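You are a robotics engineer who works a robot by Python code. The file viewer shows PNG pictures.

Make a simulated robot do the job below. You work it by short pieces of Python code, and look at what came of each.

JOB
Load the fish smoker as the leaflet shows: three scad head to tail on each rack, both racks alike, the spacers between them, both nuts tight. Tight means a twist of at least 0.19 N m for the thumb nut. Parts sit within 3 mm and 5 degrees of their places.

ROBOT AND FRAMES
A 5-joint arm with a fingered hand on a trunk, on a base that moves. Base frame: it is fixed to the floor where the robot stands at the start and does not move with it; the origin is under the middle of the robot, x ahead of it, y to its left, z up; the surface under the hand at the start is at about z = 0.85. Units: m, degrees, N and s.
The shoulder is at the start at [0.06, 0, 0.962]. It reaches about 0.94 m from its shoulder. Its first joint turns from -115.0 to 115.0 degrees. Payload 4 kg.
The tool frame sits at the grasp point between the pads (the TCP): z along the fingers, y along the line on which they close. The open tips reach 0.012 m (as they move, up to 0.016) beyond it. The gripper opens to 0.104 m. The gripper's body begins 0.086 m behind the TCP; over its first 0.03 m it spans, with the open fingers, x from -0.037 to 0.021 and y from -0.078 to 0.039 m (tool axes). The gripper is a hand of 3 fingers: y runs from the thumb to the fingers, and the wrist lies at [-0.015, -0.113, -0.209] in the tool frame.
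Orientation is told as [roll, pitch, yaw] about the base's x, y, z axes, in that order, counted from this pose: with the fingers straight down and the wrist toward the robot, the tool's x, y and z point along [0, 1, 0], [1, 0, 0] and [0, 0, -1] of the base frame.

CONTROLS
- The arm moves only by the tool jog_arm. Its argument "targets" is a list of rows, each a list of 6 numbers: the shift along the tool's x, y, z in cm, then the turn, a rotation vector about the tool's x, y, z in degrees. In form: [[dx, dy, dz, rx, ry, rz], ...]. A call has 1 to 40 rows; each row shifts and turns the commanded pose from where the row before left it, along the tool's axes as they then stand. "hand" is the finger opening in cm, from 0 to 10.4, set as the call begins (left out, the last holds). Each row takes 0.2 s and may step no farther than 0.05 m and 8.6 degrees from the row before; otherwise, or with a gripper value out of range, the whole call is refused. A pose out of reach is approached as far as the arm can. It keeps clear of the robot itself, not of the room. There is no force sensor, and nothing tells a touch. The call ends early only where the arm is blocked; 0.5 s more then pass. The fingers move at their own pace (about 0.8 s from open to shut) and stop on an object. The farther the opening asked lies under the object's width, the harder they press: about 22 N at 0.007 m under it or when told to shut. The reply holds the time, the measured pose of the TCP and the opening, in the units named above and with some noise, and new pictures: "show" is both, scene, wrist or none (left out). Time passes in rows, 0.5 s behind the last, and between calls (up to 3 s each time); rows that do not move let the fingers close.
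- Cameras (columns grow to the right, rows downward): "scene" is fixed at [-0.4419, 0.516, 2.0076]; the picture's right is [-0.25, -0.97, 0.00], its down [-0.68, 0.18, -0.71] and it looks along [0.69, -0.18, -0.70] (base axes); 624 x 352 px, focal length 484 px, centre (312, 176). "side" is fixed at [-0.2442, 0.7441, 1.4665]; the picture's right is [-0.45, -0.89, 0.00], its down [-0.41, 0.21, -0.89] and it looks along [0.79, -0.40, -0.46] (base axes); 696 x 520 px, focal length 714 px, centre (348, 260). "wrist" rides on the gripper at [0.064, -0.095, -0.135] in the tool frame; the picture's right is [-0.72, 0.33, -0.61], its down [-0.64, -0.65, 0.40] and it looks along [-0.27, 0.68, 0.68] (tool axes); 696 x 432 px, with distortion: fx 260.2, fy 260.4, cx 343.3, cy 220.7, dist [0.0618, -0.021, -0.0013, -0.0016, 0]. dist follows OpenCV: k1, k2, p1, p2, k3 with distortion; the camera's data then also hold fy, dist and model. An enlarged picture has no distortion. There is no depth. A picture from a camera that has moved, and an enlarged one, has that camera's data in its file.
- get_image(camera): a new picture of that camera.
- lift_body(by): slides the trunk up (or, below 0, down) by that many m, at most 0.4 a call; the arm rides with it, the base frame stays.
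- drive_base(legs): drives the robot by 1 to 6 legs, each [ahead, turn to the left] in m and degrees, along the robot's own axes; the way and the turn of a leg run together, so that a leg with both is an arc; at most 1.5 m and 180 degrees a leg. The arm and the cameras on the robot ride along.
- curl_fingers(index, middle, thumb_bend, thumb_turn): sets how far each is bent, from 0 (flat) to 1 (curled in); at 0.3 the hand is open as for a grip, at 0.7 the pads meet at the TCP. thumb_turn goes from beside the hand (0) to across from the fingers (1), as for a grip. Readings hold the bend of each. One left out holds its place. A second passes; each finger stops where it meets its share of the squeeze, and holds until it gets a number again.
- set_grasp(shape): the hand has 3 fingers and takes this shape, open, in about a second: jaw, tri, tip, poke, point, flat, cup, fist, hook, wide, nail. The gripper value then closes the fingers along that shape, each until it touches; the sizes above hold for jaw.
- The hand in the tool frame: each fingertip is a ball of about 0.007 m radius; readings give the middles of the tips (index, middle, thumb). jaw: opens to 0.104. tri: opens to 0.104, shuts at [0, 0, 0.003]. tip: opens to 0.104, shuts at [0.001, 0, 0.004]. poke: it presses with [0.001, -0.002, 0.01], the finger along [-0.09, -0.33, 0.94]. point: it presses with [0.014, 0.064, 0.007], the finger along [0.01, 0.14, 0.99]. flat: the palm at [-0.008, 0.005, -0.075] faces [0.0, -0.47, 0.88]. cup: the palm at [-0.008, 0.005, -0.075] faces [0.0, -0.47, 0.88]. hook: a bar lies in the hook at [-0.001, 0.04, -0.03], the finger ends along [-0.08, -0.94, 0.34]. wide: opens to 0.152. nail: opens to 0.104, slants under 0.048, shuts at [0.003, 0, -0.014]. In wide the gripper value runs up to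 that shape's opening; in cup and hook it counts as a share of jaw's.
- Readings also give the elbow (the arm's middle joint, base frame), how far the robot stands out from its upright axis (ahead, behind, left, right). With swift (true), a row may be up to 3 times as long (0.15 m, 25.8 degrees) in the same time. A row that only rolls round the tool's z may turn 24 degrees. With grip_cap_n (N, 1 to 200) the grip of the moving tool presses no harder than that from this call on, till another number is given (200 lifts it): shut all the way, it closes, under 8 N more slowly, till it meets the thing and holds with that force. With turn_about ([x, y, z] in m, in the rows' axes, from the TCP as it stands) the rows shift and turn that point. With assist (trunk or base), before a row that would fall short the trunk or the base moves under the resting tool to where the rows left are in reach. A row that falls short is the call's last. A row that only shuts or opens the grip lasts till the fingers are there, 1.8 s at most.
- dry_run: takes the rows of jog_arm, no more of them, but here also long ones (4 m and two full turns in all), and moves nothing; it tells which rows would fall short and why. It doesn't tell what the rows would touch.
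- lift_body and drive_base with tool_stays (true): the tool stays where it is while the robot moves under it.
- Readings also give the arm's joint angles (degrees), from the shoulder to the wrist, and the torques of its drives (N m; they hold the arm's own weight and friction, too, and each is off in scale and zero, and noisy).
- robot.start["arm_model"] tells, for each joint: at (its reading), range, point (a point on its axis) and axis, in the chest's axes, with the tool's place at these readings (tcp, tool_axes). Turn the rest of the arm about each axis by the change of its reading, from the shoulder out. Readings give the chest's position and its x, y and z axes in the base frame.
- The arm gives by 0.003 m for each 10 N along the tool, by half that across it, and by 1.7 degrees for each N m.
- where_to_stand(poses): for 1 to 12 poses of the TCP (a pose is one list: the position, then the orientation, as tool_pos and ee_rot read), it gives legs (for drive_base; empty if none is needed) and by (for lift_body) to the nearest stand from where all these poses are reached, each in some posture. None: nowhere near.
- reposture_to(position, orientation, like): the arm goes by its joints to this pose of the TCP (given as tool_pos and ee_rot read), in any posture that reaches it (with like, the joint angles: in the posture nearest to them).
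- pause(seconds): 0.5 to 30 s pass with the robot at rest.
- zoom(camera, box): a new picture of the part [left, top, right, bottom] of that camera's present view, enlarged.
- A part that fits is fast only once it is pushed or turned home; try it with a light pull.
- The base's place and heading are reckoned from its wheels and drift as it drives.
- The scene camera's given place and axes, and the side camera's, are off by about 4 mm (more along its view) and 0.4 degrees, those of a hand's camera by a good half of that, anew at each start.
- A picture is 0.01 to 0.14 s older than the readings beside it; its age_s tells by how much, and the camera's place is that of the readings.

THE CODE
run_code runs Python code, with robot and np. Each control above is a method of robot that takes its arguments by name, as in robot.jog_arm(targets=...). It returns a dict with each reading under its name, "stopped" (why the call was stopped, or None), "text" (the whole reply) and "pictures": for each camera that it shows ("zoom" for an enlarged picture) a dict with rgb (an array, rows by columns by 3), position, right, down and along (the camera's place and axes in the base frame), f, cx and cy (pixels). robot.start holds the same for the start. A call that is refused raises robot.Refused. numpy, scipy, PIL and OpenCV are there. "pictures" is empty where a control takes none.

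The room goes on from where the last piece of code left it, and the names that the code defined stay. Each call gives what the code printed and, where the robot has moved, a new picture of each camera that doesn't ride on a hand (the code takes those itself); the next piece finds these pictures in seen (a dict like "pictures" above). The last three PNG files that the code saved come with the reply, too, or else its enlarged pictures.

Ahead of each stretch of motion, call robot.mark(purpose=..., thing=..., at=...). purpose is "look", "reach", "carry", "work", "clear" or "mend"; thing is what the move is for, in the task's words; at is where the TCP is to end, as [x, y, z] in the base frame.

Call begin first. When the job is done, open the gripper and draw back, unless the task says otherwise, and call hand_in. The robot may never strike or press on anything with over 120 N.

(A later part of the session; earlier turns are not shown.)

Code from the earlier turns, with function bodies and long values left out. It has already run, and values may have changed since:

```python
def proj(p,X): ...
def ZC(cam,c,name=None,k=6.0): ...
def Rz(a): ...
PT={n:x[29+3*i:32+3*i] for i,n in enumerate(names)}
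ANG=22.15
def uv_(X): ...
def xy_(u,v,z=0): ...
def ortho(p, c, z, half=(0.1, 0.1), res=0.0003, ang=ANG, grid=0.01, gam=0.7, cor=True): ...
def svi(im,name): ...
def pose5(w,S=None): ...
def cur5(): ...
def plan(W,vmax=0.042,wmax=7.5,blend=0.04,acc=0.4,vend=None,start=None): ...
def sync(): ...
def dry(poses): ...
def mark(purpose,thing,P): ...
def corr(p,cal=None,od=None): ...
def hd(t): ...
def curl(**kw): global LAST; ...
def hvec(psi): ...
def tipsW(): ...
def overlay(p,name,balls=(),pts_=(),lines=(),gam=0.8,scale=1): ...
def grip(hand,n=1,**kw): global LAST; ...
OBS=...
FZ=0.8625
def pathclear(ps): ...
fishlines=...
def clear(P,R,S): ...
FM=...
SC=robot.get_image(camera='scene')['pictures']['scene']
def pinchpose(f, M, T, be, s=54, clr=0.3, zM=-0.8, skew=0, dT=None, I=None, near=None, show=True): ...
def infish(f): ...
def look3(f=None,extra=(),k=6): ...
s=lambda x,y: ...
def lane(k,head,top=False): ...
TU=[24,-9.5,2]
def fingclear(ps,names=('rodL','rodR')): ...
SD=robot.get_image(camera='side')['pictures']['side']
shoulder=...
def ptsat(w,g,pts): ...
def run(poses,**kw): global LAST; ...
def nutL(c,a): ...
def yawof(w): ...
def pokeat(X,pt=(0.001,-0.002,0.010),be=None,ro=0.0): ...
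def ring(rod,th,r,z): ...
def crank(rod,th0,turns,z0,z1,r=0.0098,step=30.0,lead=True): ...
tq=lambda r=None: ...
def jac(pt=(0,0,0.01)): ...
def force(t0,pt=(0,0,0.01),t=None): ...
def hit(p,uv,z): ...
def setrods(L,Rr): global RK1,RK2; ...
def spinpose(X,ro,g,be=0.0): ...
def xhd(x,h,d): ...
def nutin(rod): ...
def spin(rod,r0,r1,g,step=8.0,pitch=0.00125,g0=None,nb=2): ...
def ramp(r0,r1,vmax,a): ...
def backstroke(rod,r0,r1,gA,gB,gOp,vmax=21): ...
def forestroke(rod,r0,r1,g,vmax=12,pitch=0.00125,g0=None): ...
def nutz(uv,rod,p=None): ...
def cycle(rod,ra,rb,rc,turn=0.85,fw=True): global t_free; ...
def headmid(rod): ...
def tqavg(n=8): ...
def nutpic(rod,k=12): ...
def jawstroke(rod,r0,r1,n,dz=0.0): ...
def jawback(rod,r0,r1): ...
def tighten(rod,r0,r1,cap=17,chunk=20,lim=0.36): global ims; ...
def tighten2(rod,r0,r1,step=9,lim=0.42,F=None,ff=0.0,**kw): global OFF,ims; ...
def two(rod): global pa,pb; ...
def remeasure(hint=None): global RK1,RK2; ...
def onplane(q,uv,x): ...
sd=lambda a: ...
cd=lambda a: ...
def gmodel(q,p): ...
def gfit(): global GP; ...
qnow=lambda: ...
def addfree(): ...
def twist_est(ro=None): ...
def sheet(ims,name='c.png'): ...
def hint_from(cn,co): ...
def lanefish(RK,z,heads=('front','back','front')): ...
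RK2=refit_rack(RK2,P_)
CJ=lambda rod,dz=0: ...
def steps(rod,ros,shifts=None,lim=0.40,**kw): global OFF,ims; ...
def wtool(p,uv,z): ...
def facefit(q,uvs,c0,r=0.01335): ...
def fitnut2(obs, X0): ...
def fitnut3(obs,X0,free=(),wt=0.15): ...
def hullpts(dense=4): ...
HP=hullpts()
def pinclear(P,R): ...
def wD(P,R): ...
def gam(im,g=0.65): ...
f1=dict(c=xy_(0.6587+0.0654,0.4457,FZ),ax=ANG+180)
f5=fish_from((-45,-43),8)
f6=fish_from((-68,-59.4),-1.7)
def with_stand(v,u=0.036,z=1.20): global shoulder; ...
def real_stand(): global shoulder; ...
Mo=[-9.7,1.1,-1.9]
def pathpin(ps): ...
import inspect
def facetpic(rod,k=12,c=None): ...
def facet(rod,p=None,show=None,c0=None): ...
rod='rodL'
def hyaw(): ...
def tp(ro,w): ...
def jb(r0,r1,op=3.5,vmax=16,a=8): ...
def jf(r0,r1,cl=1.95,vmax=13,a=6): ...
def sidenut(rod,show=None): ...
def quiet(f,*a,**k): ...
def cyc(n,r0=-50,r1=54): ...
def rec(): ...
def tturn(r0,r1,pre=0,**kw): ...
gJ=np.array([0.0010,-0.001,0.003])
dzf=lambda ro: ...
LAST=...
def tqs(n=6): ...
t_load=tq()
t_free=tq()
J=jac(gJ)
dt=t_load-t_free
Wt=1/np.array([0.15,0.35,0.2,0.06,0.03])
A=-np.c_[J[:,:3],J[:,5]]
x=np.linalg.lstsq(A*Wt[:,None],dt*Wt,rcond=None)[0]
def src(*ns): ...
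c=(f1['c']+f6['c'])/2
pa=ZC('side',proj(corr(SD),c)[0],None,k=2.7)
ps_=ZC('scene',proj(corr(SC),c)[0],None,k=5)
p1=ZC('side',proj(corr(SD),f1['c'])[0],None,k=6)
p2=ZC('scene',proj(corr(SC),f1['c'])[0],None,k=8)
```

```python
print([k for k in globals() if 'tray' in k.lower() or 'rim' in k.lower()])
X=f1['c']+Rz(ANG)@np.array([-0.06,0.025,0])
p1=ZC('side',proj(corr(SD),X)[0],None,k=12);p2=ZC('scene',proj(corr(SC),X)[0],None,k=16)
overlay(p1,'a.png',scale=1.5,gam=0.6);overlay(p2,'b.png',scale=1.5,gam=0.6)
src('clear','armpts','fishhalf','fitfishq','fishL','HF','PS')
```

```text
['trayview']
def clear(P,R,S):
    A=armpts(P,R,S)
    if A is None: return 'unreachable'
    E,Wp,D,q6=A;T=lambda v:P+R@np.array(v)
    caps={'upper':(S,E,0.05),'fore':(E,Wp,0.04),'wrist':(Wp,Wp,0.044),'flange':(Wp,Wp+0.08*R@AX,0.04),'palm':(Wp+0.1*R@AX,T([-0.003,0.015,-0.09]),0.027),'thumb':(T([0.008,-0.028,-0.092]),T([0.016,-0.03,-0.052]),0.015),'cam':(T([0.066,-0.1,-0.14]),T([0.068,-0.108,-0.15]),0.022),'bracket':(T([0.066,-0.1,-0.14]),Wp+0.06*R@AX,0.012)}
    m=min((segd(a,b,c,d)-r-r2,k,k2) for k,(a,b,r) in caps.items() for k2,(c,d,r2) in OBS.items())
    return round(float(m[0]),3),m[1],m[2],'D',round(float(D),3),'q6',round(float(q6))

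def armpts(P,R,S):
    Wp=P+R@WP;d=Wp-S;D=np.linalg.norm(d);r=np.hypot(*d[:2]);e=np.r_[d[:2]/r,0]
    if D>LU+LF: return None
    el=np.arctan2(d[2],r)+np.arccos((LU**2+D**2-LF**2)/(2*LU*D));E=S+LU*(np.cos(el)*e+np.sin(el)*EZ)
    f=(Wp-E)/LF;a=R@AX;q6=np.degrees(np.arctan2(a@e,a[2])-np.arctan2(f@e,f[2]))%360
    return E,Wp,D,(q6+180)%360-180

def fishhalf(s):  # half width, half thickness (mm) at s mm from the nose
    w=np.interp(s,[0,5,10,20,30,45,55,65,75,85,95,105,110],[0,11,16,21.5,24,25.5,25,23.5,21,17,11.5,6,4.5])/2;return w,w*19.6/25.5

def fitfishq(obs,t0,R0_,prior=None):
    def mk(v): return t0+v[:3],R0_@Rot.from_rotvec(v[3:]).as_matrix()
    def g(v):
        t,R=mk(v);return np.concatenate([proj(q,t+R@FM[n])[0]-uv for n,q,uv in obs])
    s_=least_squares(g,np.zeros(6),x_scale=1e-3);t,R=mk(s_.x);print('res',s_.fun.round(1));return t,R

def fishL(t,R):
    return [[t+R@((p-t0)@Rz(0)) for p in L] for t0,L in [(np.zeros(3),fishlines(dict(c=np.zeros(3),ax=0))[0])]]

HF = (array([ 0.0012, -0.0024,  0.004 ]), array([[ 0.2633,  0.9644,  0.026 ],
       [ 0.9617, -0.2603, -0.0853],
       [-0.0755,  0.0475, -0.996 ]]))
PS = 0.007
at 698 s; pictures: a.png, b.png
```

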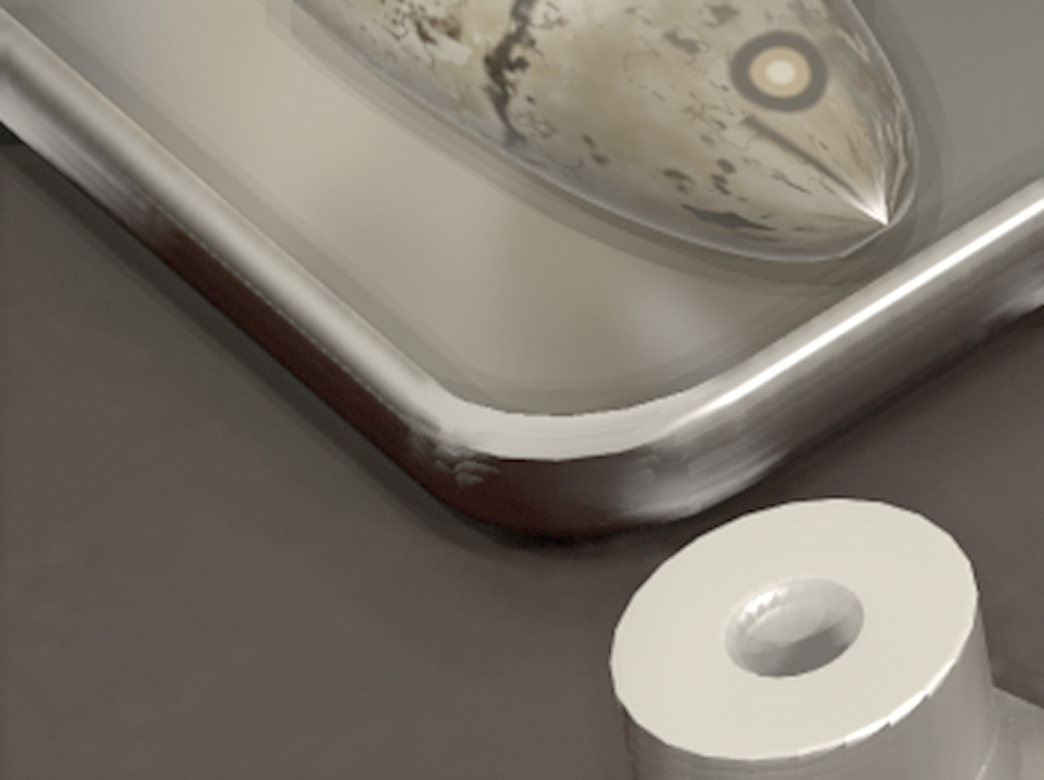

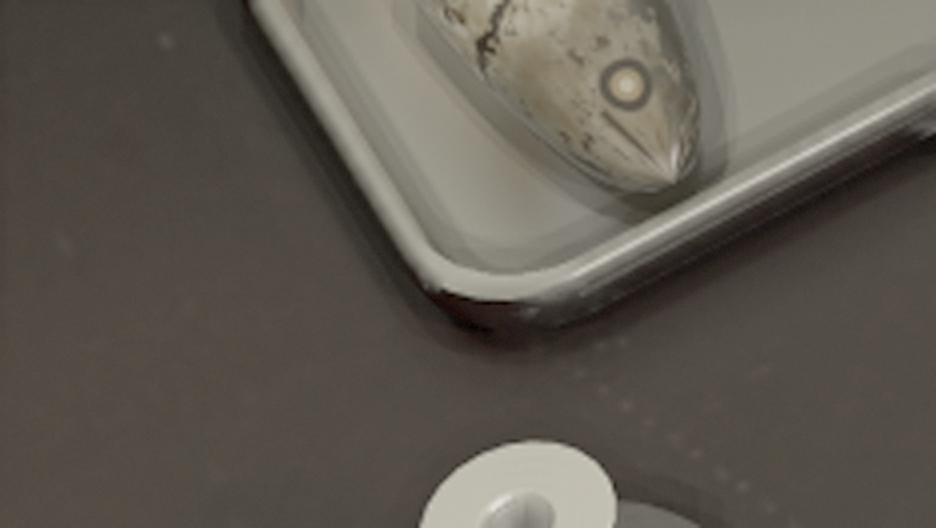

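```python
c=xy_(0.735,0.235,FZ)
p1=ZC('side',proj(corr(SD),c)[0],None,k=7);p2=ZC('scene',proj(corr(SC),c)[0],None,k=9)
svi(np.hstack([ortho(p1,c,FZ,half=(0.09,0.06),res=0.0002),ortho(p2,c,FZ,half=(0.09,0.06),res=0.0002)]),'c.png')
print(uv_(f5['c']),uv_(f6['c']),uv_(RK2[0]),FM)
```

```text
[0.7455 0.2498 0.8625] [0.723  0.2239 0.8625] [0.5098 0.2054 0.9258] {'nose': (0.065, 0, 0), 'tl': (-0.065, 0.0125, 0.0008), 'tr': (-0.065, -0.0125, 0.0008), 'notch': (-0.056, 0, 0.0008), 'ped': (-0.045, 0, 0), 'eye': (0.0543, 0.0012, 0.0058)}
at 698 s; pictures: c.png
```

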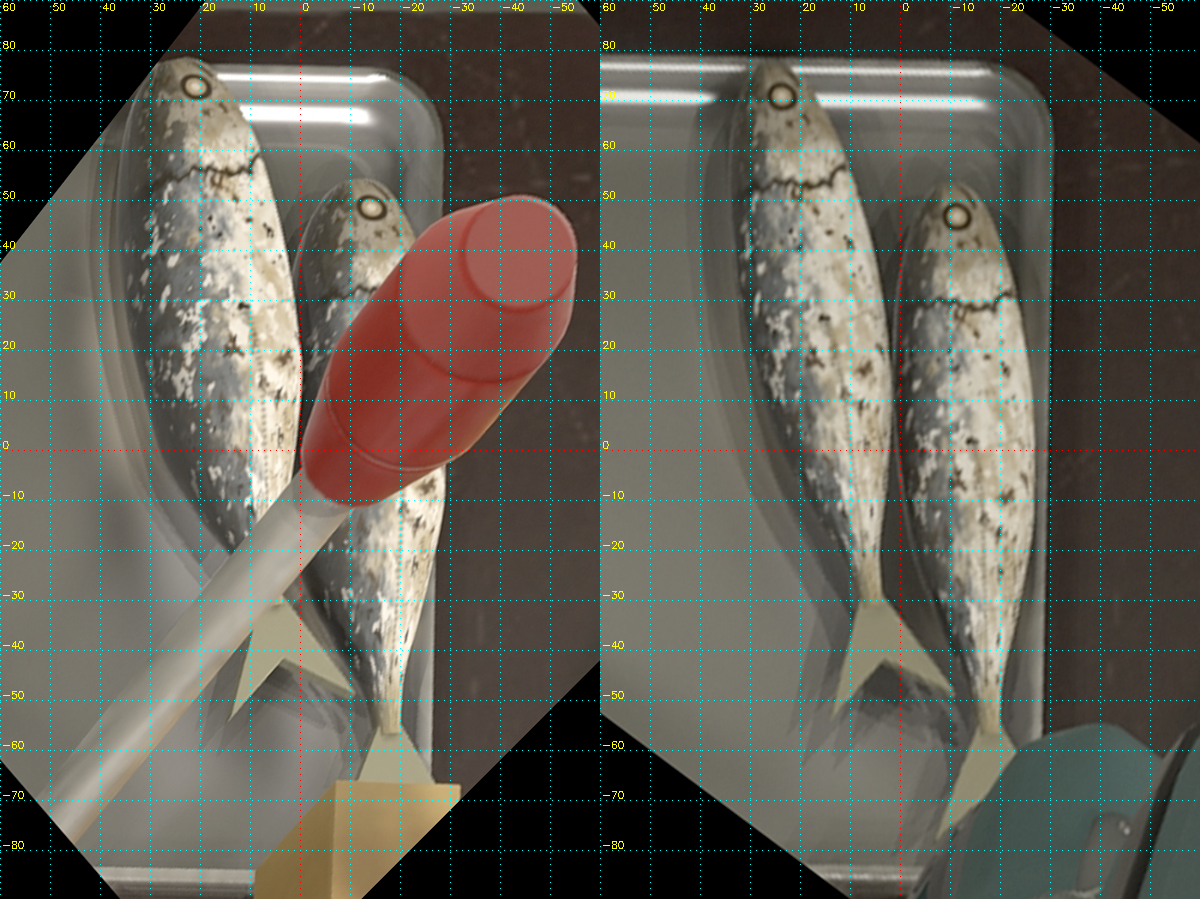

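```python
def lineobs(cam,SDp,Xs,k):
    out=[]
    for X in Xs:
        p=ZC(cam,proj(corr(SDp),X)[0],None,k=k);out.append(p)
    return out
ps_=ZC('side',(150,290),None,k=2.4);overlay(ps_,'a.png',scale=1.5,gam=0.6)
pc_=ZC('scene',(170,190),None,k=2.4);overlay(pc_,'b.png',scale=1.5,gam=0.6)
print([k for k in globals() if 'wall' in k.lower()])
```

```text
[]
at 698 s; pictures: a.png, b.png
```

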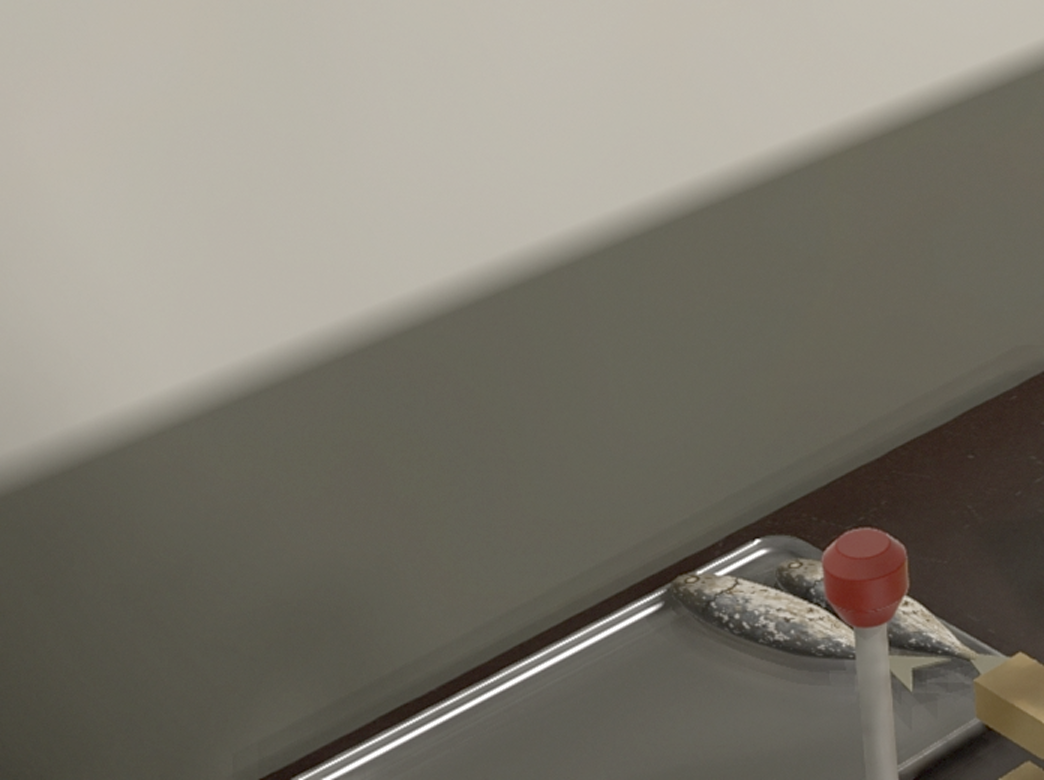

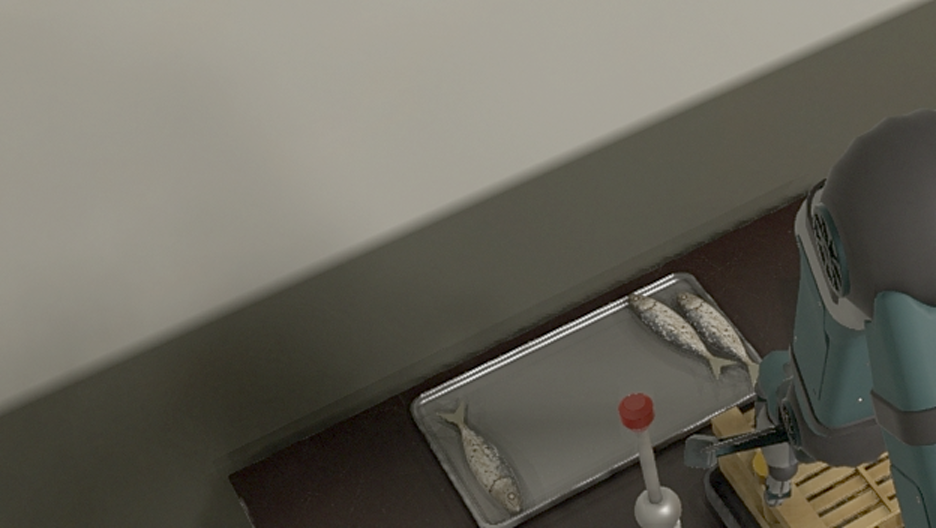

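```python
def uz(p,px):
    a=uv_(hit(p,s(*px),0.9));b=uv_(hit(p,s(*px),1.0));return a[0],(b[0]-a[0])/0.1
for pxa,pxb in (((300,358),(300,279)),((700,190),(700,100)),((100,438),(100,368))):
    a,ka=uz(ps_,pxa);b,kb=uz(pc_,pxb);z=(b-a)/(ka-kb);print('wall u %.3f z %.3f'%(a+ka*z,0.9+z))
print('table back',uv_(hit(ps_,s(900,445),0.8503)),uv_(hit(pc_,s(231,477),0.8503)))
c=xy_(0.735,0.235,FZ);f5=dict(c=c+Rz(ANG)@np.array([-0.0425,0.003,0])+0.056*hvec(ANG+11.1),ax=ANG+11.1)
f6=dict(c=c+Rz(ANG)@np.array([-0.067,-0.018,0])+0.056*hvec(ANG+3.5),ax=ANG+3.5)
for be in (26,28,32,36):
  for s_ in (36,50):
    w=pinchpose(f5,Mo,TU,be,s=s_,clr=-0.8,zM=1.0);P,R=pose5(w);X=P+HP@R.T;print('   hand max u',max(uv_(x)[0] for x in X).round(3),clear(P,R,shoulder()))
```

```text
wall u 0.860 z 1.001
wall u 0.851 z 1.007
wall u 0.860 z 1.002
table back [0.8379 0.1129 0.8503] [0.8399 0.6166 0.8503]
w [ 0.6291  0.5214  0.8615 26.     -5.233 ] M [ 29.  -18.7   1. ] T [29.  16.7 -2.1] skew 0.0
   hand max u 0.834 unreachable
w [ 0.6174  0.5137  0.8614 26.     -5.6678] M [ 15.  -18.7   1. ] T [15.  16.7 -2.2] skew 0.0
   hand max u 0.821 (0.08, 'fore', 'pinhead', 'D', 0.69, 'q6', 46)
w [ 0.6292  0.5214  0.8614 28.     -5.4187] M [ 29.  -18.7   1. ] T [29.  16.7 -2.7] skew -0.0
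   hand max u 0.832 (0.07, 'fore', 'pinhead', 'D', 0.696, 'q6', 48)
w [ 0.6175  0.5137  0.8613 28.     -5.8588] M [ 15.  -18.7   1. ] T [15.  16.6 -2.8] skew -0.0
   hand max u 0.818 (0.082, 'fore', 'pinhead', 'D', 0.683, 'q6', 41)
w [ 0.6293  0.5214  0.8612 32.     -5.8897] M [ 29.  -18.7   1. ] T [29.  16.5 -3.8] skew 0.0
   hand max u 0.828 (0.076, 'fore', 'pinhead', 'D', 0.682, 'q6', 36)
w [ 0.6176  0.5137  0.8611 32.     -6.3417] M [ 15.  -18.7   1. ] T [15.  16.5 -3.9] skew 0.0
   hand max u 0.814 (0.081, 'fore', 'pinhead', 'D', 0.669, 'q6', 31)
w [ 0.6293  0.5214  0.861  36.     -6.5071] M [ 29.  -18.7   1. ] T [29.  16.3 -4.9] skew 0.0
   hand max u 0.824 (0.073, 'fore', 'pinhead', 'D', 0.668, 'q6', 27)
w [ 0.6176  0.5137  0.8609 36.     -6.9728] M [ 15.  -18.7   1. ] T [15.  16.3 -5.1] skew -0.0
   hand max u 0.811 (0.075, 'fore', 'pinhead', 'D', 0.656, 'q6', 23)
at 698 s; pictures: none, as the robot has not moved
```

```python
f1=dict(c=f1['c']+Rz(ANG)@np.array([0.0005,-0.0008,0]),ax=ANG+180-0.5);f1b=dict(c=f1['c'],ax=ANG-0.5)
print(uv_(f1['c']))
OBS['rodR']=(np.r_[PT['rodR'][:2],0.9495],np.r_[PT['rodR'][:2],0.9615],0.0135)
OBS['rodL']=(np.r_[PT['rodL'][:2],0.9495],np.r_[PT['rodL'][:2],0.9615],0.0135)
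To=xhd(31.6,-10.9,-7.8)
for be in (24,28,32):
  for s_ in (38,56):
    w=pinchpose(f1b,Mo,TU,be,s=130-s_,clr=-0.5,zM=0.0);P,R=pose5(w);print('   ',clear(P,R,shoulder()),'open thumb',ptsat(w,f1b,[To]))
p=ZC('side',(147,497),None,k=6);overlay(p,'a.png',scale=1.2)
```

```text
[0.7246 0.4449 0.8625]
w [ 0.4832  0.6674  0.8624 24.     22.1785] M [-27. -19.   0.] T [-27.   16.3   4.1] skew -0.0
    (0.038, 'wrist', 'pinhead', 'D', 0.61, 'q6', 27) open thumb [[-27.9, 24.1, 7.8]]
w [ 0.5     0.674   0.8624 24.     22.1275] M [ -9. -19.  -0.] T [-9.  16.3  4.1] skew -0.0
    (0.05, 'fore', 'pinhead', 'D', 0.628, 'q6', 30) open thumb [[-9.9, 24.1, 7.8]]
w [ 0.4833  0.6674  0.8626 28.     22.6816] M [-27. -19.  -0.] T [-27.   16.3   4.3] skew -0.0
    (0.024, 'wrist', 'pinhead', 'D', 0.596, 'q6', 20) open thumb [[-28.1, 24.1, 8.0]]
w [ 0.5     0.674   0.8626 28.     22.6296] M [ -9. -19.   0.] T [-9.  16.3  4.3] skew -0.0
    (0.037, 'wrist', 'pinhead', 'D', 0.613, 'q6', 23) open thumb [[-10.1, 24.1, 8.0]]
w [ 0.4834  0.6674  0.8628 32.     23.232 ] M [-27. -19.   0.] T [-27.   16.3   4.5] skew 0.0
    (0.011, 'wrist', 'pinhead', 'D', 0.582, 'q6', 13) open thumb [[-28.3, 24.0, 8.2]]
w [ 0.5001  0.674   0.8628 32.     23.1787] M [ -9. -19.   0.] T [-9.  16.3  4.5] skew 0.0
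    (0.022, 'wrist', 'pinhead', 'D', 0.6, 'q6', 16) open thumb [[-10.3, 24.0, 8.2]]
at 698 s; pictures: a.png
```

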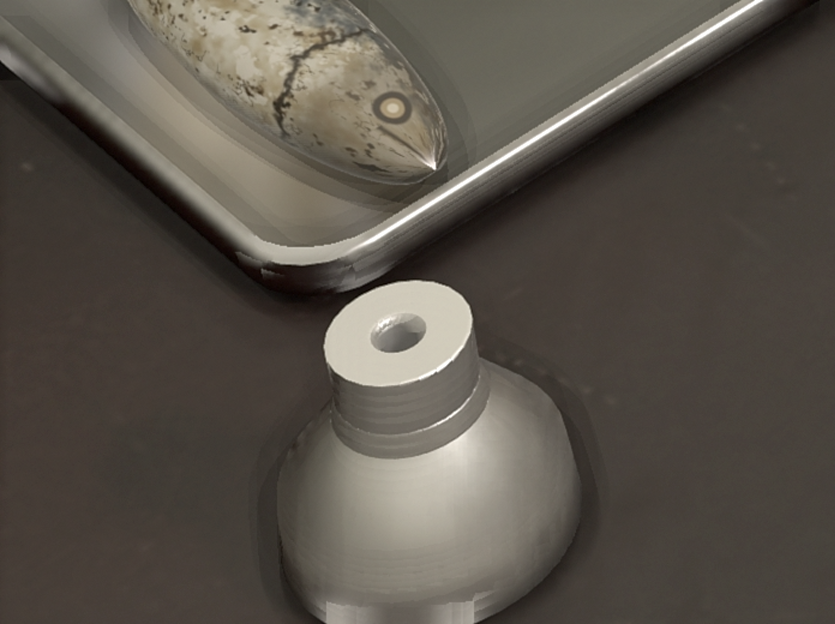

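```python
def fcl(ps,M=None,T=None,names=('rodL','rodR'),b=0.725):
    global LAST
    keep=LAST;LAST=dict(keep);LAST['fingertips']=[[0,0,-0.05],np.array(M if M is not None else [-11.5,4.5,-0.5])/1000,np.array(T if T is not None else [19,-11,3])/1000];LAST['bend']=[1,b,0.7,0.9]
    fingclear(ps,names);LAST=keep
def rev(g): return dict(c=g['c'],ax=g['ax']+180)
def shiftf(g,x=0,y=0,z=0,yaw=0): return dict(c=g['c']+Rz(g['ax'])@np.array([x,y,z])/1000,ax=g['ax']+yaw)
for v in (0.15,0.18,0.21):
    with_stand(v,u=0.029);print('stand',v)
    g=rev(lane(-1,'front',True))
    for s_,dx in ((38,4),(34,4),(38,0)):
        w=pinchpose(shiftf(g,x=dx),Mo,TU,28,s=130-s_,clr=0,zM=7,skew=-4);print('  ',end='');fcl([pose5(w)])
    g=lane(1,'front',True)
    for s_ in (36,):
        w=pinchpose(shiftf(g,x=4),Mo,TU,-28,s=s_,clr=0,zM=7,near=-160);print('  ',clear(*pose5(w),shoulder()),end='');fcl([pose5(w)])
    w=pinchpose(f5,Mo,TU,28,s=36,clr=-0.8,zM=1);print('  ',clear(*pose5(w),shoulder()))
    w=pinchpose(f6,Mo,TU,28,s=52,clr=-0.8,zM=1);print('  ',clear(*pose5(w),shoulder()))
real_stand()
```

```text
stand 0.15
w [ 0.396   0.3194  0.9466 28.     14.4148] M [-25.8 -19.5   7. ] T [-28.2  15.9   8.9] skew -4.0
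  finger clearance [(-0.0146, 'Mmid'), (-0.0081, 'Mprox'), (-0.0077, 'Mtip')]
w [ 0.3922  0.318   0.9466 28.     14.4013] M [-29.8 -19.5   7. ] T [-32.2  15.9   8.9] skew -4.0
  finger clearance [(-0.0156, 'Mmid'), (-0.0114, 'Mprox'), (-0.005, 'Mtip')]
w [ 0.3922  0.318   0.9466 28.     14.4013] M [-25.8 -19.5   7. ] T [-28.2  15.9   8.9] skew -4.0
  finger clearance [(-0.0156, 'Mmid'), (-0.0114, 'Mprox'), (-0.005, 'Mtip')]
w [   0.3415    0.4266    0.9488  -28.     -136.3034] M [ 29.  -19.5   7. ] T [29.  14.6 17.1] skew -0.0
   (0.03, 'thumb', 'rodL', 'D', 0.56, 'q6', 79)finger clearance [(0.0162, 'Mtip'), (0.0207, 'Tprox'), (0.0221, 'Mmid')]
w [ 0.6291  0.5216  0.8629 28.     14.2691] M [ 29.  -18.7   1. ] T [29.  16.8  2.9] skew -0.0
   (0.107, 'flange', 'egg', 'D', 0.682, 'q6', 40)
w [ 0.6045  0.4754  0.8634 28.     19.9382] M [ 13.  -18.7   1. ] T [13.  16.7  4.5] skew 0.0
   (0.071, 'palm', 'egg', 'D', 0.637, 'q6', 28)
stand 0.18
w [ 0.396   0.3194  0.9462 28.     10.4743] M [-25.8 -19.5   7. ] T [-28.2  15.9   7.8] skew -4.0
  finger clearance [(-0.0141, 'Mmid'), (-0.0077, 'Mprox'), (-0.0075, 'Mtip')]
w [ 0.3922  0.318   0.9462 28.     10.4288] M [-29.8 -19.5   7. ] T [-32.2  15.9   7.8] skew -4.0
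  finger clearance [(-0.015, 'Mmid'), (-0.011, 'Mprox'), (-0.0049, 'Mtip')]
w [ 0.3922  0.318   0.9462 28.     10.4288] M [-25.8 -19.5   7. ] T [-28.2  15.9   7.8] skew -4.0
  finger clearance [(-0.015, 'Mmid'), (-0.011, 'Mprox'), (-0.0049, 'Mtip')]
w [   0.3415    0.4266    0.9485  -28.     -140.3363] M [ 29.  -19.5   7. ] T [29.  14.9 16.1] skew 0.0
   (0.03, 'thumb', 'rodL', 'D', 0.551, 'q6', 77)finger clearance [(0.0162, 'Mtip'), (0.0211, 'Tprox'), (0.0221, 'Mmid')]
w [ 0.6291  0.5216  0.8627 28.     11.8038] M [ 29.  -18.7   1. ] T [29.  16.8  2.1] skew 0.0
   (0.108, 'flange', 'egg', 'D', 0.68, 'q6', 39)
w [ 0.6045  0.4754  0.8632 28.     17.3186] M [ 13.  -18.7   1. ] T [13.  16.7  3.7] skew -0.0
   (0.072, 'palm', 'egg', 'D', 0.636, 'q6', 28)
stand 0.21
w [ 0.396   0.3193  0.9459 28.      6.5985] M [-25.8 -19.5   7. ] T [-28.2  16.    6.7] skew -4.0
  finger clearance [(-0.0137, 'Mmid'), (-0.0074, 'Mprox'), (-0.0073, 'Mtip')]
w [ 0.3922  0.318   0.9459 28.      6.5225] M [-29.8 -19.5   7. ] T [-32.2  16.    6.6] skew -4.0
  finger clearance [(-0.0145, 'Mmid'), (-0.0106, 'Mprox'), (-0.0047, 'Mtip')]
w [ 0.3922  0.318   0.9459 28.      6.5225] M [-25.8 -19.5   7. ] T [-28.2  16.    6.6] skew -4.0
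  finger clearance [(-0.0145, 'Mmid'), (-0.0106, 'Mprox'), (-0.0047, 'Mtip')]
w [   0.3415    0.4266    0.9482  -28.     -144.5812] M [ 29.  -19.5   7. ] T [29.  15.2 14.9] skew 0.0
   (0.031, 'thumb', 'rodL', 'D', 0.544, 'q6', 77)finger clearance [(0.0162, 'Mtip'), (0.0216, 'Tprox'), (0.022, 'Mmid')]
w [ 0.6291  0.5216  0.8625 28.      9.3299] M [ 29.  -18.7   1. ] T [29.  16.8  1.4] skew -0.0
   (0.11, 'flange', 'egg', 'D', 0.679, 'q6', 39)
w [ 0.6045  0.4754  0.863  28.     14.6946] M [ 13.  -18.7   1. ] T [13.  16.8  3. ] skew -0.0
   (0.074, 'palm', 'egg', 'D', 0.637, 'q6', 28)
at 698 s; pictures: none, as the robot has not moved
```

```python
def rackd(X):
    X=np.atleast_2d(X);o={}
    for k in ('rodL','rodR'):
        r=np.linalg.norm(X[:,:2]-PT[k][:2],axis=1);z=X[:,2]
        o[k]=np.minimum(np.hypot(np.maximum(r-0.0139,0),np.maximum(np.maximum(0.9495-z,z-0.9617),0)),np.hypot(np.maximum(r-0.009,0),np.maximum(z-0.95,0)))
    L=(X-RK2[0])@RK2[1];box=lambda y0,y1,zt:np.sqrt(np.maximum(abs(L[:,0])-0.0755,0)**2+np.maximum(np.maximum(y0-abs(L[:,1]),abs(L[:,1])-y1),0)**2+np.maximum(L[:,2]-zt,0)**2)
    o['rail']=box(0.076,0.0975,0.0155);o['div']=box(0.0232,0.0268,0.008);return o
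def fcaps(M,T,b=0.725):
    IP=T+[-0.005,-0.0115,-0.0205];MCP=np.array([0.014+0.2*(T[0]-0.012),-0.038,-0.053])
    D=M+[0,np.interp(b,[.58,.72,.82],[.0025,.008,.0144]),np.interp(b,[.58,.72,.82],[-.0143,-.012,-.002])];PIP=np.array([-0.012,np.interp(b,[.58,.72,.82],[.039,.034,.027]),np.interp(b,[.58,.72,.82],[-.035,-.03,-.029])])
    IPIP=np.array([0.006,0.010,-0.035])
    return {'Tball':(T,T,0.0078),'Ttip':((T+IP)/2,IP,0.009),'Tprox':(IP,MCP,0.0105),'Mball':(M,M,0.0075),'Mtip':(D,D,0.009),'Mmid':(D,PIP,0.009),'Imid':(IPIP,np.array([0.006,-0.014,-0.046]),0.010)}
def rcl(ps,M=(-11.5,4.5,-0.5),T=(19,-11,3),b=0.725,n=3):
    C=fcaps(np.array(M)/1000,np.array(T)/1000,b);res={}
    for P,R in ps:
        for k,(a,b_,r) in C.items():
            for o,d in rackd(P+np.linspace(a,b_,9)@R.T).items(): res[k,o]=min(res.get((k,o),9),d.min()-r)
    return [(k[0],k[1],round(1000*v,1)) for k,v in sorted(res.items(),key=lambda kv:kv[1])[:n]]
Tk=xhd(33,-14,-9)*1000
for v in (0.15,0.19):
    with_stand(v,u=0.029);print('stand',v)
    for s_ in (40,46,52):
        print('LEFT unflipped s',s_,end=' ');w=pinchpose(shiftf(rev(lane(1,'front',True)),x=3),Mo,TU,28,s=130-s_,clr=0,zM=3);print('   ',rcl([pose5(w)]),rcl([pose5(w)],T=Tk,n=2),clear(*pose5(w),shoulder())[:3])
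    for s_ in (34,40,46):
        print('RIGHT flipped s',s_,end=' ');w=pinchpose(shiftf(lane(-1,'front',True),x=3),Mo,TU,-28,s=s_,clr=0,zM=3,near=-160);print('   ',rcl([pose5(w)]),rcl([pose5(w)],T=Tk,n=2),clear(*pose5(w),shoulder()))
    print('MID',end=' ');w=pinchpose(shiftf(lane(0,'back',True),x=3),Mo,TU,28,s=52,clr=0,zM=3);print('   ',rcl([pose5(w)]),rcl([pose5(w)],T=Tk,n=2))
    print('RIGHT unflipped',end=' ');w=pinchpose(shiftf(rev(lane(-1,'front',True)),x=3),Mo,TU,28,s=130-36,clr=0,zM=7);print('   ',rcl([pose5(w)]))
real_stand()
```

```text
stand 0.15
LEFT unflipped s 40 w [ 0.3618  0.4133  0.9439 28.     31.7004] M [-25.  -19.5   3. ] T [-25.   15.4   9.9] skew -0.0
    [('Mball', 'div', np.float64(-0.5)), ('Mtip', 'div', np.float64(6.9)), ('Mmid', 'div', np.float64(6.9))] [('Mball', 'div', np.float64(-0.5)), ('Tball', 'rodL', np.float64(5.3))] (0.039, 'thumb', 'rodL')
LEFT unflipped s 46 w [ 0.3674  0.4153  0.9439 28.     31.5697] M [-19.  -19.5   3. ] T [-19.   15.4   9.8] skew 0.0
    [('Mball', 'div', np.float64(-0.5)), ('Mtip', 'div', np.float64(6.9)), ('Mmid', 'div', np.float64(6.9))] [('Mball', 'div', np.float64(-0.5)), ('Tball', 'rodL', np.float64(0.0))] (0.036, 'thumb', 'rodL')
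LEFT unflipped s 52 w [ 0.3731  0.4174  0.9439 28.     31.4419] M [-13.  -19.5   3. ] T [-13.   15.4   9.8] skew -0.0
    [('Mball', 'div', np.float64(-0.5)), ('Tball', 'rodL', np.float64(6.2)), ('Mtip', 'div', np.float64(6.9))] [('Tball', 'rodL', np.float64(-4.8)), ('Mball', 'div', np.float64(-0.5))] (0.034, 'thumb', 'rodL')
RIGHT flipped s 34 w [   0.3752    0.3324    0.9438  -28.     -150.428 ] M [ 31.  -19.5   3. ] T [31.  15.5  9.3] skew 0.0
    [('Mball', 'div', np.float64(-0.5)), ('Mtip', 'div', np.float64(7.1)), ('Mmid', 'div', np.float64(7.1))] [('Mball', 'div', np.float64(-0.5)), ('Tball', 'rail', np.float64(4.6))] (0.031, 'thumb', 'rodR', 'D', 0.534, 'q6', 75)
RIGHT flipped s 40 w [   0.3808    0.3344    0.9438  -28.     -150.554 ] M [ 25.  -19.5   3. ] T [25.  15.5  9.2] skew 0.0
    [('Mball', 'div', np.float64(-0.5)), ('Mtip', 'div', np.float64(7.1)), ('Mmid', 'div', np.float64(7.1))] [('Mball', 'div', np.float64(-0.5)), ('Ttip', 'rodR', np.float64(0.5))] (0.029, 'thumb', 'rodR', 'D', 0.54, 'q6', 76)
RIGHT flipped s 46 w [   0.3864    0.3365    0.9437  -28.     -150.6766] M [ 19.  -19.5   3. ] T [19.  15.5  9.2] skew -0.0
    [('Mball', 'div', np.float64(-0.5)), ('Mtip', 'div', np.float64(7.1)), ('Mmid', 'div', np.float64(7.1))] [('Ttip', 'rodR', np.float64(-3.5)), ('Tball', 'rodR', np.float64(-1.6))] (0.028, 'thumb', 'rodR', 'D', 0.546, 'q6', 77)
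MID w [ 0.4148  0.3795  0.9434 28.     24.9089] M [ 13.  -19.5   3. ] T [13.  15.7  7.9] skew -0.0
    [('Mball', 'div', np.float64(-0.4)), ('Mtip', 'div', np.float64(7.4)), ('Mmid', 'div', np.float64(7.4))] [('Mball', 'div', np.float64(-0.4)), ('Mtip', 'div', np.float64(7.4))]
RIGHT unflipped w [ 0.3927  0.3181  0.9469 28.     18.6191] M [-29.  -19.5   7. ] T [-29.   15.9  10.1] skew 0.0
    [('Mmid', 'rodR', np.float64(-9.0)), ('Mtip', 'rodR', np.float64(-6.6)), ('Mball', 'rail', np.float64(-2.0))]
stand 0.19
LEFT unflipped s 40 w [ 0.3618  0.4133  0.9435 28.     26.5371] M [-25.  -19.5   3. ] T [-25.   15.6   8.4] skew -0.0
    [('Mball', 'div', np.float64(-0.4)), ('Mtip', 'div', np.float64(7.3)), ('Mmid', 'div', np.float64(7.3))] [('Mball', 'div', np.float64(-0.4)), ('Tball', 'rail', np.float64(3.4))] (0.037, 'thumb', 'rodL')
LEFT unflipped s 46 w [ 0.3674  0.4154  0.9435 28.     26.466 ] M [-19.  -19.5   3. ] T [-19.   15.6   8.4] skew 0.0
    [('Mball', 'div', np.float64(-0.4)), ('Mtip', 'div', np.float64(7.3)), ('Mmid', 'div', np.float64(7.3))] [('Mball', 'div', np.float64(-0.4)), ('Tball', 'rodL', np.float64(-0.2))] (0.034, 'thumb', 'rodL')
LEFT unflipped s 52 w [ 0.3731  0.4174  0.9435 28.     26.3966] M [-13.  -19.5   3. ] T [-13.   15.6   8.4] skew -0.0
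    [('Mball', 'div', np.float64(-0.4)), ('Tball', 'rodL', np.float64(6.2)), ('Mtip', 'div', np.float64(7.3))] [('Tball', 'rodL', np.float64(-5.1)), ('Mball', 'div', np.float64(-0.4))] (0.032, 'thumb', 'rodL')
RIGHT flipped s 34 w [   0.3752    0.3323    0.9433  -28.     -156.626 ] M [ 31.  -19.5   3. ] T [31.  15.8  7.5] skew -0.0
    [('Mball', 'div', np.float64(-0.4)), ('Tball', 'rail', np.float64(7.2)), ('Mtip', 'div', np.float64(7.5))] [('Mball', 'div', np.float64(-0.4)), ('Tball', 'rail', np.float64(2.2))] (0.028, 'thumb', 'rodR', 'D', 0.532, 'q6', 75)
RIGHT flipped s 40 w [   0.3808    0.3344    0.9433  -28.     -156.6656] M [ 25.  -19.5   3. ] T [25.  15.8  7.5] skew 0.0
    [('Mball', 'div', np.float64(-0.4)), ('Tball', 'rail', np.float64(7.2)), ('Mtip', 'div', np.float64(7.5))] [('Ttip', 'rodR', np.float64(-0.5)), ('Mball', 'div', np.float64(-0.4))] (0.026, 'thumb', 'rodR', 'D', 0.538, 'q6', 76)
RIGHT flipped s 46 w [   0.3864    0.3365    0.9433  -28.     -156.704 ] M [ 19.  -19.5   3. ] T [19.  15.8  7.5] skew 0.0
    [('Mball', 'div', np.float64(-0.4)), ('Tball', 'rail', np.float64(7.2)), ('Mtip', 'div', np.float64(7.5))] [('Ttip', 'rodR', np.float64(-4.8)), ('Tball', 'rodR', np.float64(-1.9))] (0.025, 'thumb', 'rodR', 'D', 0.544, 'q6', 76)
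MID w [ 0.4148  0.3795  0.943  28.     20.0105] M [ 13.  -19.5   3. ] T [13.  15.9  6.5] skew -0.0
    [('Mball', 'div', np.float64(-0.3)), ('Mtip', 'div', np.float64(7.7)), ('Mmid', 'div', np.float64(7.7))] [('Mball', 'div', np.float64(-0.3)), ('Mtip', 'div', np.float64(7.7))]
RIGHT unflipped w [ 0.3927  0.3181  0.9465 28.     13.3221] M [-29.  -19.5   7. ] T [-29.   16.    8.6] skew -0.0
    [('Mmid', 'rodR', np.float64(-9.0)), ('Mtip', 'rodR', np.float64(-6.4)), ('Mball', 'rail', np.float64(-2.1))]
at 698 s; pictures: none, as the robot has not moved
```

```python
sync()
OBS['vase']=(xy_(0.555,0.47,0.86),xy_(0.555,0.47,0.885),0.03)
w0=cur5();SP=43
wp=pinchpose(f1b,Mo,TU,28,s=130-SP,clr=-0.5,zM=0.0)
wa=w0+[0,0,0.025,0,0];wb=np.r_[xy_(0.535,0.285,1.025),34,20]
ps1=plan([wa,wb],vmax=0.03,blend=0.02);pathclear(ps1);pathpin(ps1)
wc=np.r_[xy_(0.66,0.30,1.03),29,21];wd=np.r_[xy_(0.71,0.435,0.985),28,22];wh=wp+[0,0,0.032,0,0]
ps2=plan([wc,wd,wh],vmax=0.042,blend=0.06,start=wb);pathclear(ps2);pathpin(ps2);print(len(ps1),len(ps2));dry(ps1+ps2)
```

```text
w [ 0.488   0.6692  0.8626 28.     22.6669] M [-22. -19.   0.] T [-22.   16.3   4.3] skew -0.0
clearance (0.037, 'thumb', 'rodL', 'D', 0.368, 'q6', -10) max D 0.41 q6 -10 9
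pin clearance mm 69.6 max D 0.41
clearance (0.043, 'flange', 'pinhead', 'D', 0.595, 'q6', 23) max D 0.595 q6 10 30
pin clearance mm 78.2 max D 0.595
5 11
16 rows: every row is in reach
at 698 s; pictures: scene, side
```

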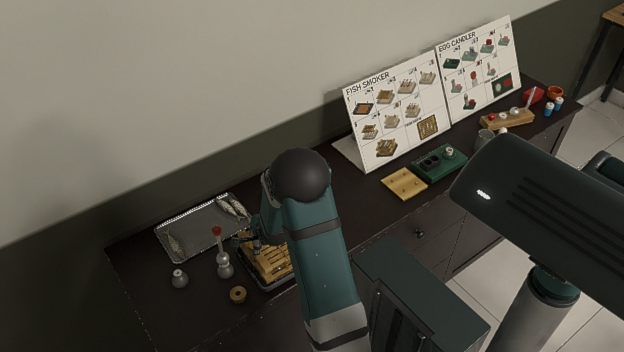

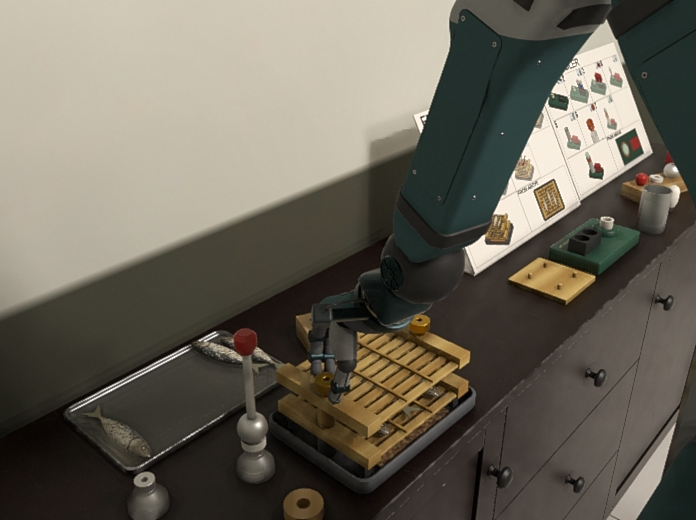

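```python
mark('clear','thumb nut',ps1[-1][0]);run(ps1,grip_cap_n=200)
mark('reach','scad',wp)
curl(index=1.0,middle=0.738,thumb_bend=0.68,thumb_turn=0.755)
run(ps2);print(hd(LAST['fingertips']).round(1).tolist(),infish(f1b).tolist())
pb=ZC('wrist',(315,290),None,k=1.6);pa=ZC('side',proj(corr(SD),f1['c'])[0]+[5,-15],None,k=4.5)
overlay(pa,'a.png',balls=tipsW()[1:],lines=fishlines(f1),scale=1.5,gam=0.7);overlay(pb,'b.png',balls=tipsW()[1:],lines=fishlines(f1),scale=1.5,gam=0.7)
```

```text
t 699.1 stopped None | true [0.3891 0.4638 1.0241] uv [0.5353 0.2828] rpy [11.1  4.3 -8.7] | err mm [ 1.1 -1.9 -0.9] deg [ 0.  -0.2 -0. ]
   w 0.0378 bend [0.56, 0.56, 0.54, 1.0] tips [[0.0062, 0.0245, 0.0037], [-0.0113, 0.0248, 0.0043], [0.0, -0.0259, 0.0026]] q [105.1  23.2 120.7   1.8  20.2] tq [  0.12 -12.54  -4.95  -0.62   0.12] trunk [-0.714, 0.276]
bend [0.79, 0.73, 0.69, 0.86] w 0.0104 stopped None tips [[0.004, -0.0123, -0.0123], [-0.0094, 0.0008, -0.0007], [0.0252, -0.0138, 0.002]]
   x,h,d [[4.0, -2.4, -17.2], [-9.4, 1.1, -0.1], [25.2, -12.2, -6.7]]
t 703.0 stopped None | true [0.487  0.6673 0.8951] uv [0.7027 0.4344] rpy [10.5 10.6  5.4] | err mm [-0.9 -2.   0.5] deg [-0.1 -0.1  0.2]
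   w 0.0392 bend [0.93, 0.73, 0.69, 0.81] tips [[0.004, -0.0151, -0.0455], [-0.0094, 0.0008, -0.0007], [0.0305, -0.0128, 0.0014]] q [88.9 59.7 75.7 16.6 22.4] tq [  0.38 -20.46  -5.42  -0.56   0.11] trunk [-0.714, 0.276]
[[4.0, 15.3, -45.4], [-9.4, 1.1, -0.1], [30.5, -11.1, -6.6]] [[-29.3, -13.1, 80.1], [-23.9, -19.9, 31.4], [-24.7, 21.7, 39.1]]
at 703 s; pictures: scene, side, a.png, b.png
```

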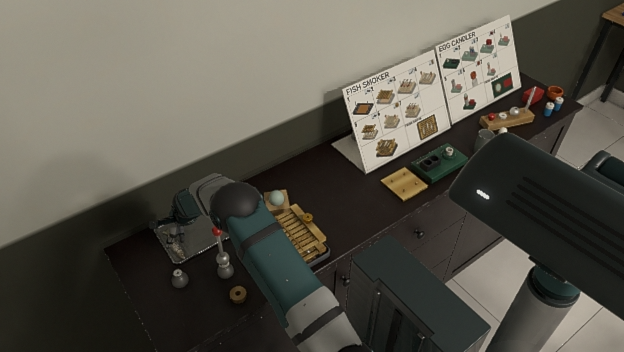

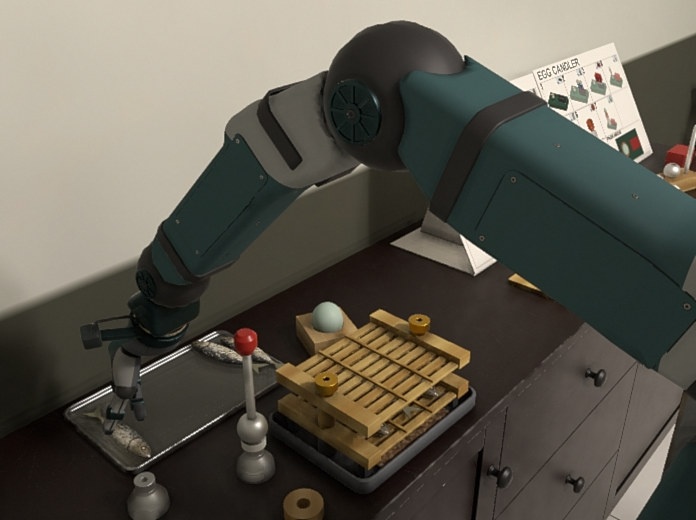

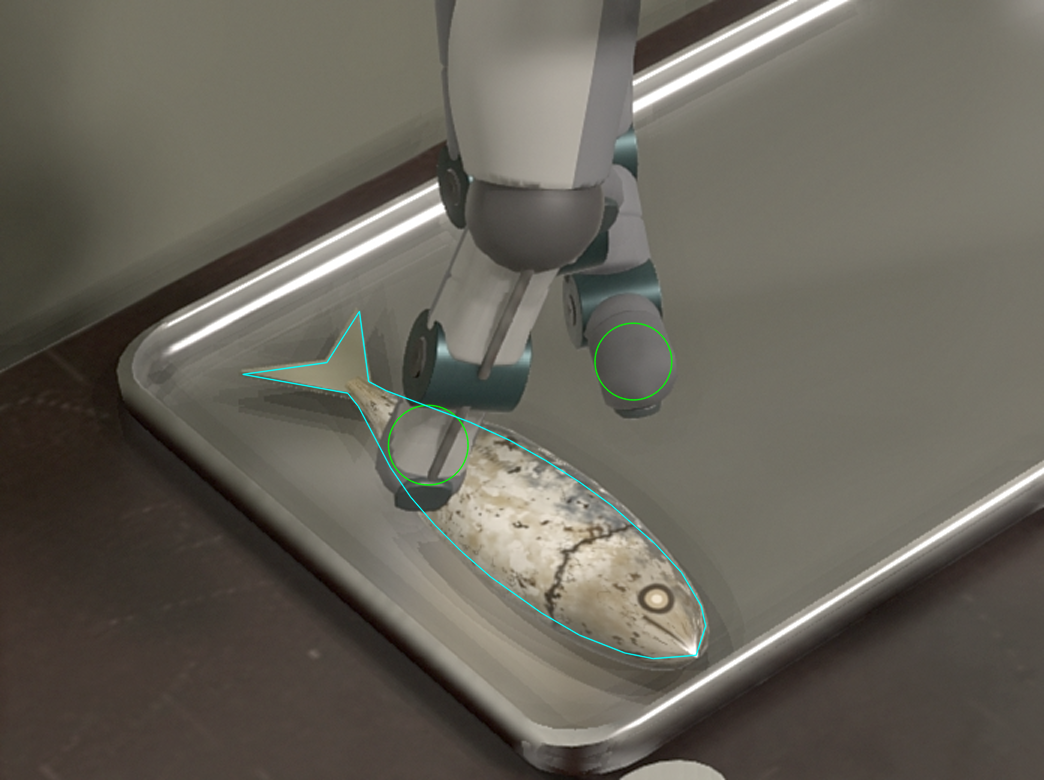

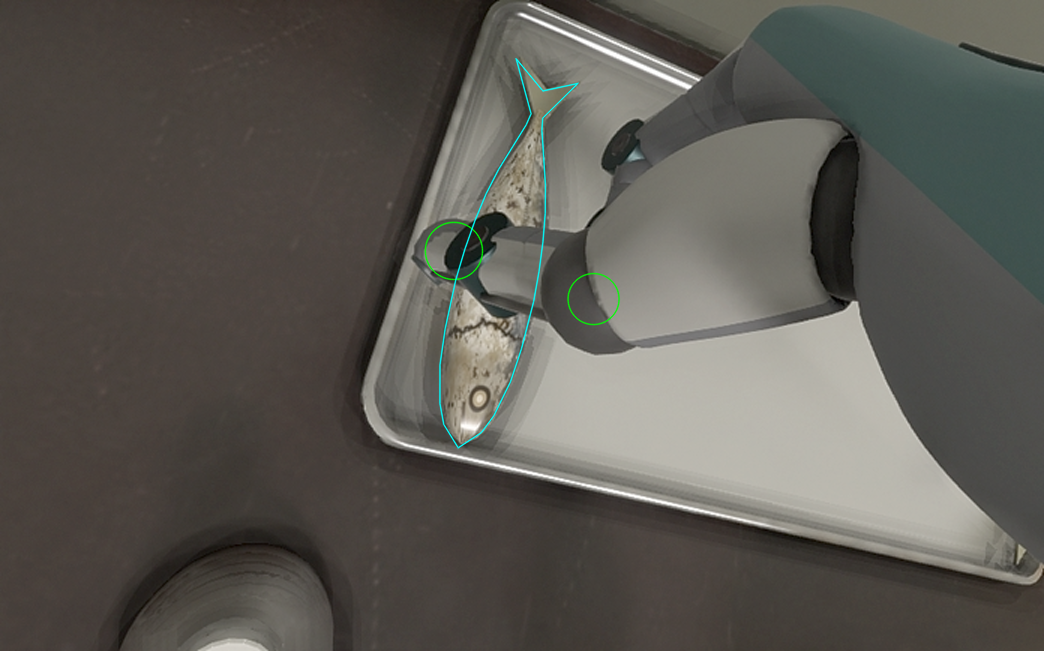

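```python
sync()
curl(middle=0.748)
M=np.array(LAST['fingertips'][1])*1000
for sk in (0,-4): w=pinchpose(f1b,M,TU,28,s=130-SP,clr=-0.3,zM=0.8,skew=sk);print(ptsat(w,f1b,[LAST['fingertips'][2]]))
```

```text
bend [1.0, 0.74, 0.69, 0.79] w 0.0487 stopped None tips [[0.0056, -0.0045, -0.0565], [-0.0105, -0.0014, -0.0027], [0.0305, -0.0128, 0.0014]]
   x,h,d [[5.6, 30.4, -47.8], [-10.5, 0.5, -3.0], [30.5, -11.1, -6.6]]
w [ 0.4895  0.6701  0.862  28.     18.3222] M [-22.  -19.2   0.8] T [-22.   16.5   2.7] skew 0.0
[[-23.5, 23.3, 4.9]]
w [ 0.4899  0.6705  0.8616 28.     14.0205] M [-20.8 -19.2   0.8] T [-23.2  16.5   1.5] skew -4.0
[[-25.2, 23.2, 3.4]]
at 704 s; pictures: scene, side
```

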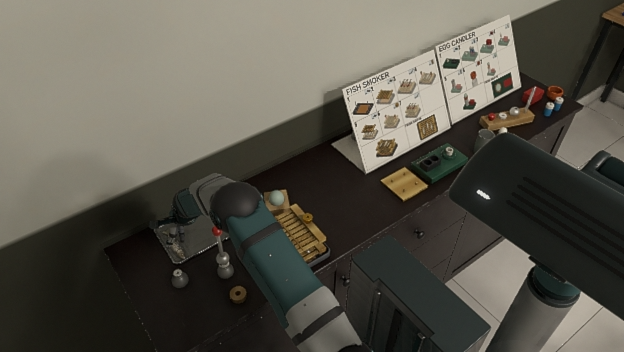

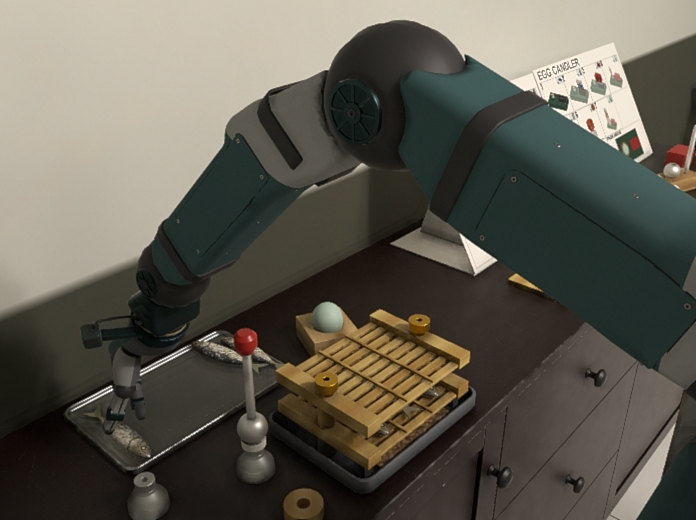

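```python
wp=pinchpose(f1b,M+[0.4,0.5,0],TU,28,s=130-SP,clr=-0.3,zM=1.0,skew=0)
ps=plan([wp+[0,0,0.012,0,0],wp],vmax=0.012,blend=0.008);pathclear(ps)
mark('reach','scad',wp);run(ps,grip_cap_n=12);print(infish(f1b).tolist())
a,b=look3(f1)
```

```text
w [ 0.4893  0.6697  0.8623 28.     19.304 ] M [-22.  -19.2   1. ] T [-22.   16.2   3.3] skew 0.0
clearance (0.03, 'wrist', 'pinhead', 'D', 0.603, 'q6', 21) max D 0.603 q6 21 23
t 705.8 stopped None | true [0.4884 0.6694 0.8613] uv [0.7047 0.4358] rpy [ 9.  10.3  8. ] | err mm [-0.9 -0.3 -1. ] deg [-0.1  0.1 -0.1]
   w 0.0492 bend [1.0, 0.74, 0.35, 0.79] tips [[0.0064, -0.0055, -0.0577], [-0.0105, -0.0014, -0.0027], [0.0312, -0.0155, 0.0009]] q [88.7 64.  72.8 15.3 19.4] tq [ -0.16 -21.14  -5.02  -0.46   0.16] trunk [-0.714, 0.276]
[[-15.6, -13.1, 56.8], [-23.5, -19.5, 0.1], [-26.6, 24.3, 5.5]]
at 706 s; pictures: scene, side, a.png, b.png
```

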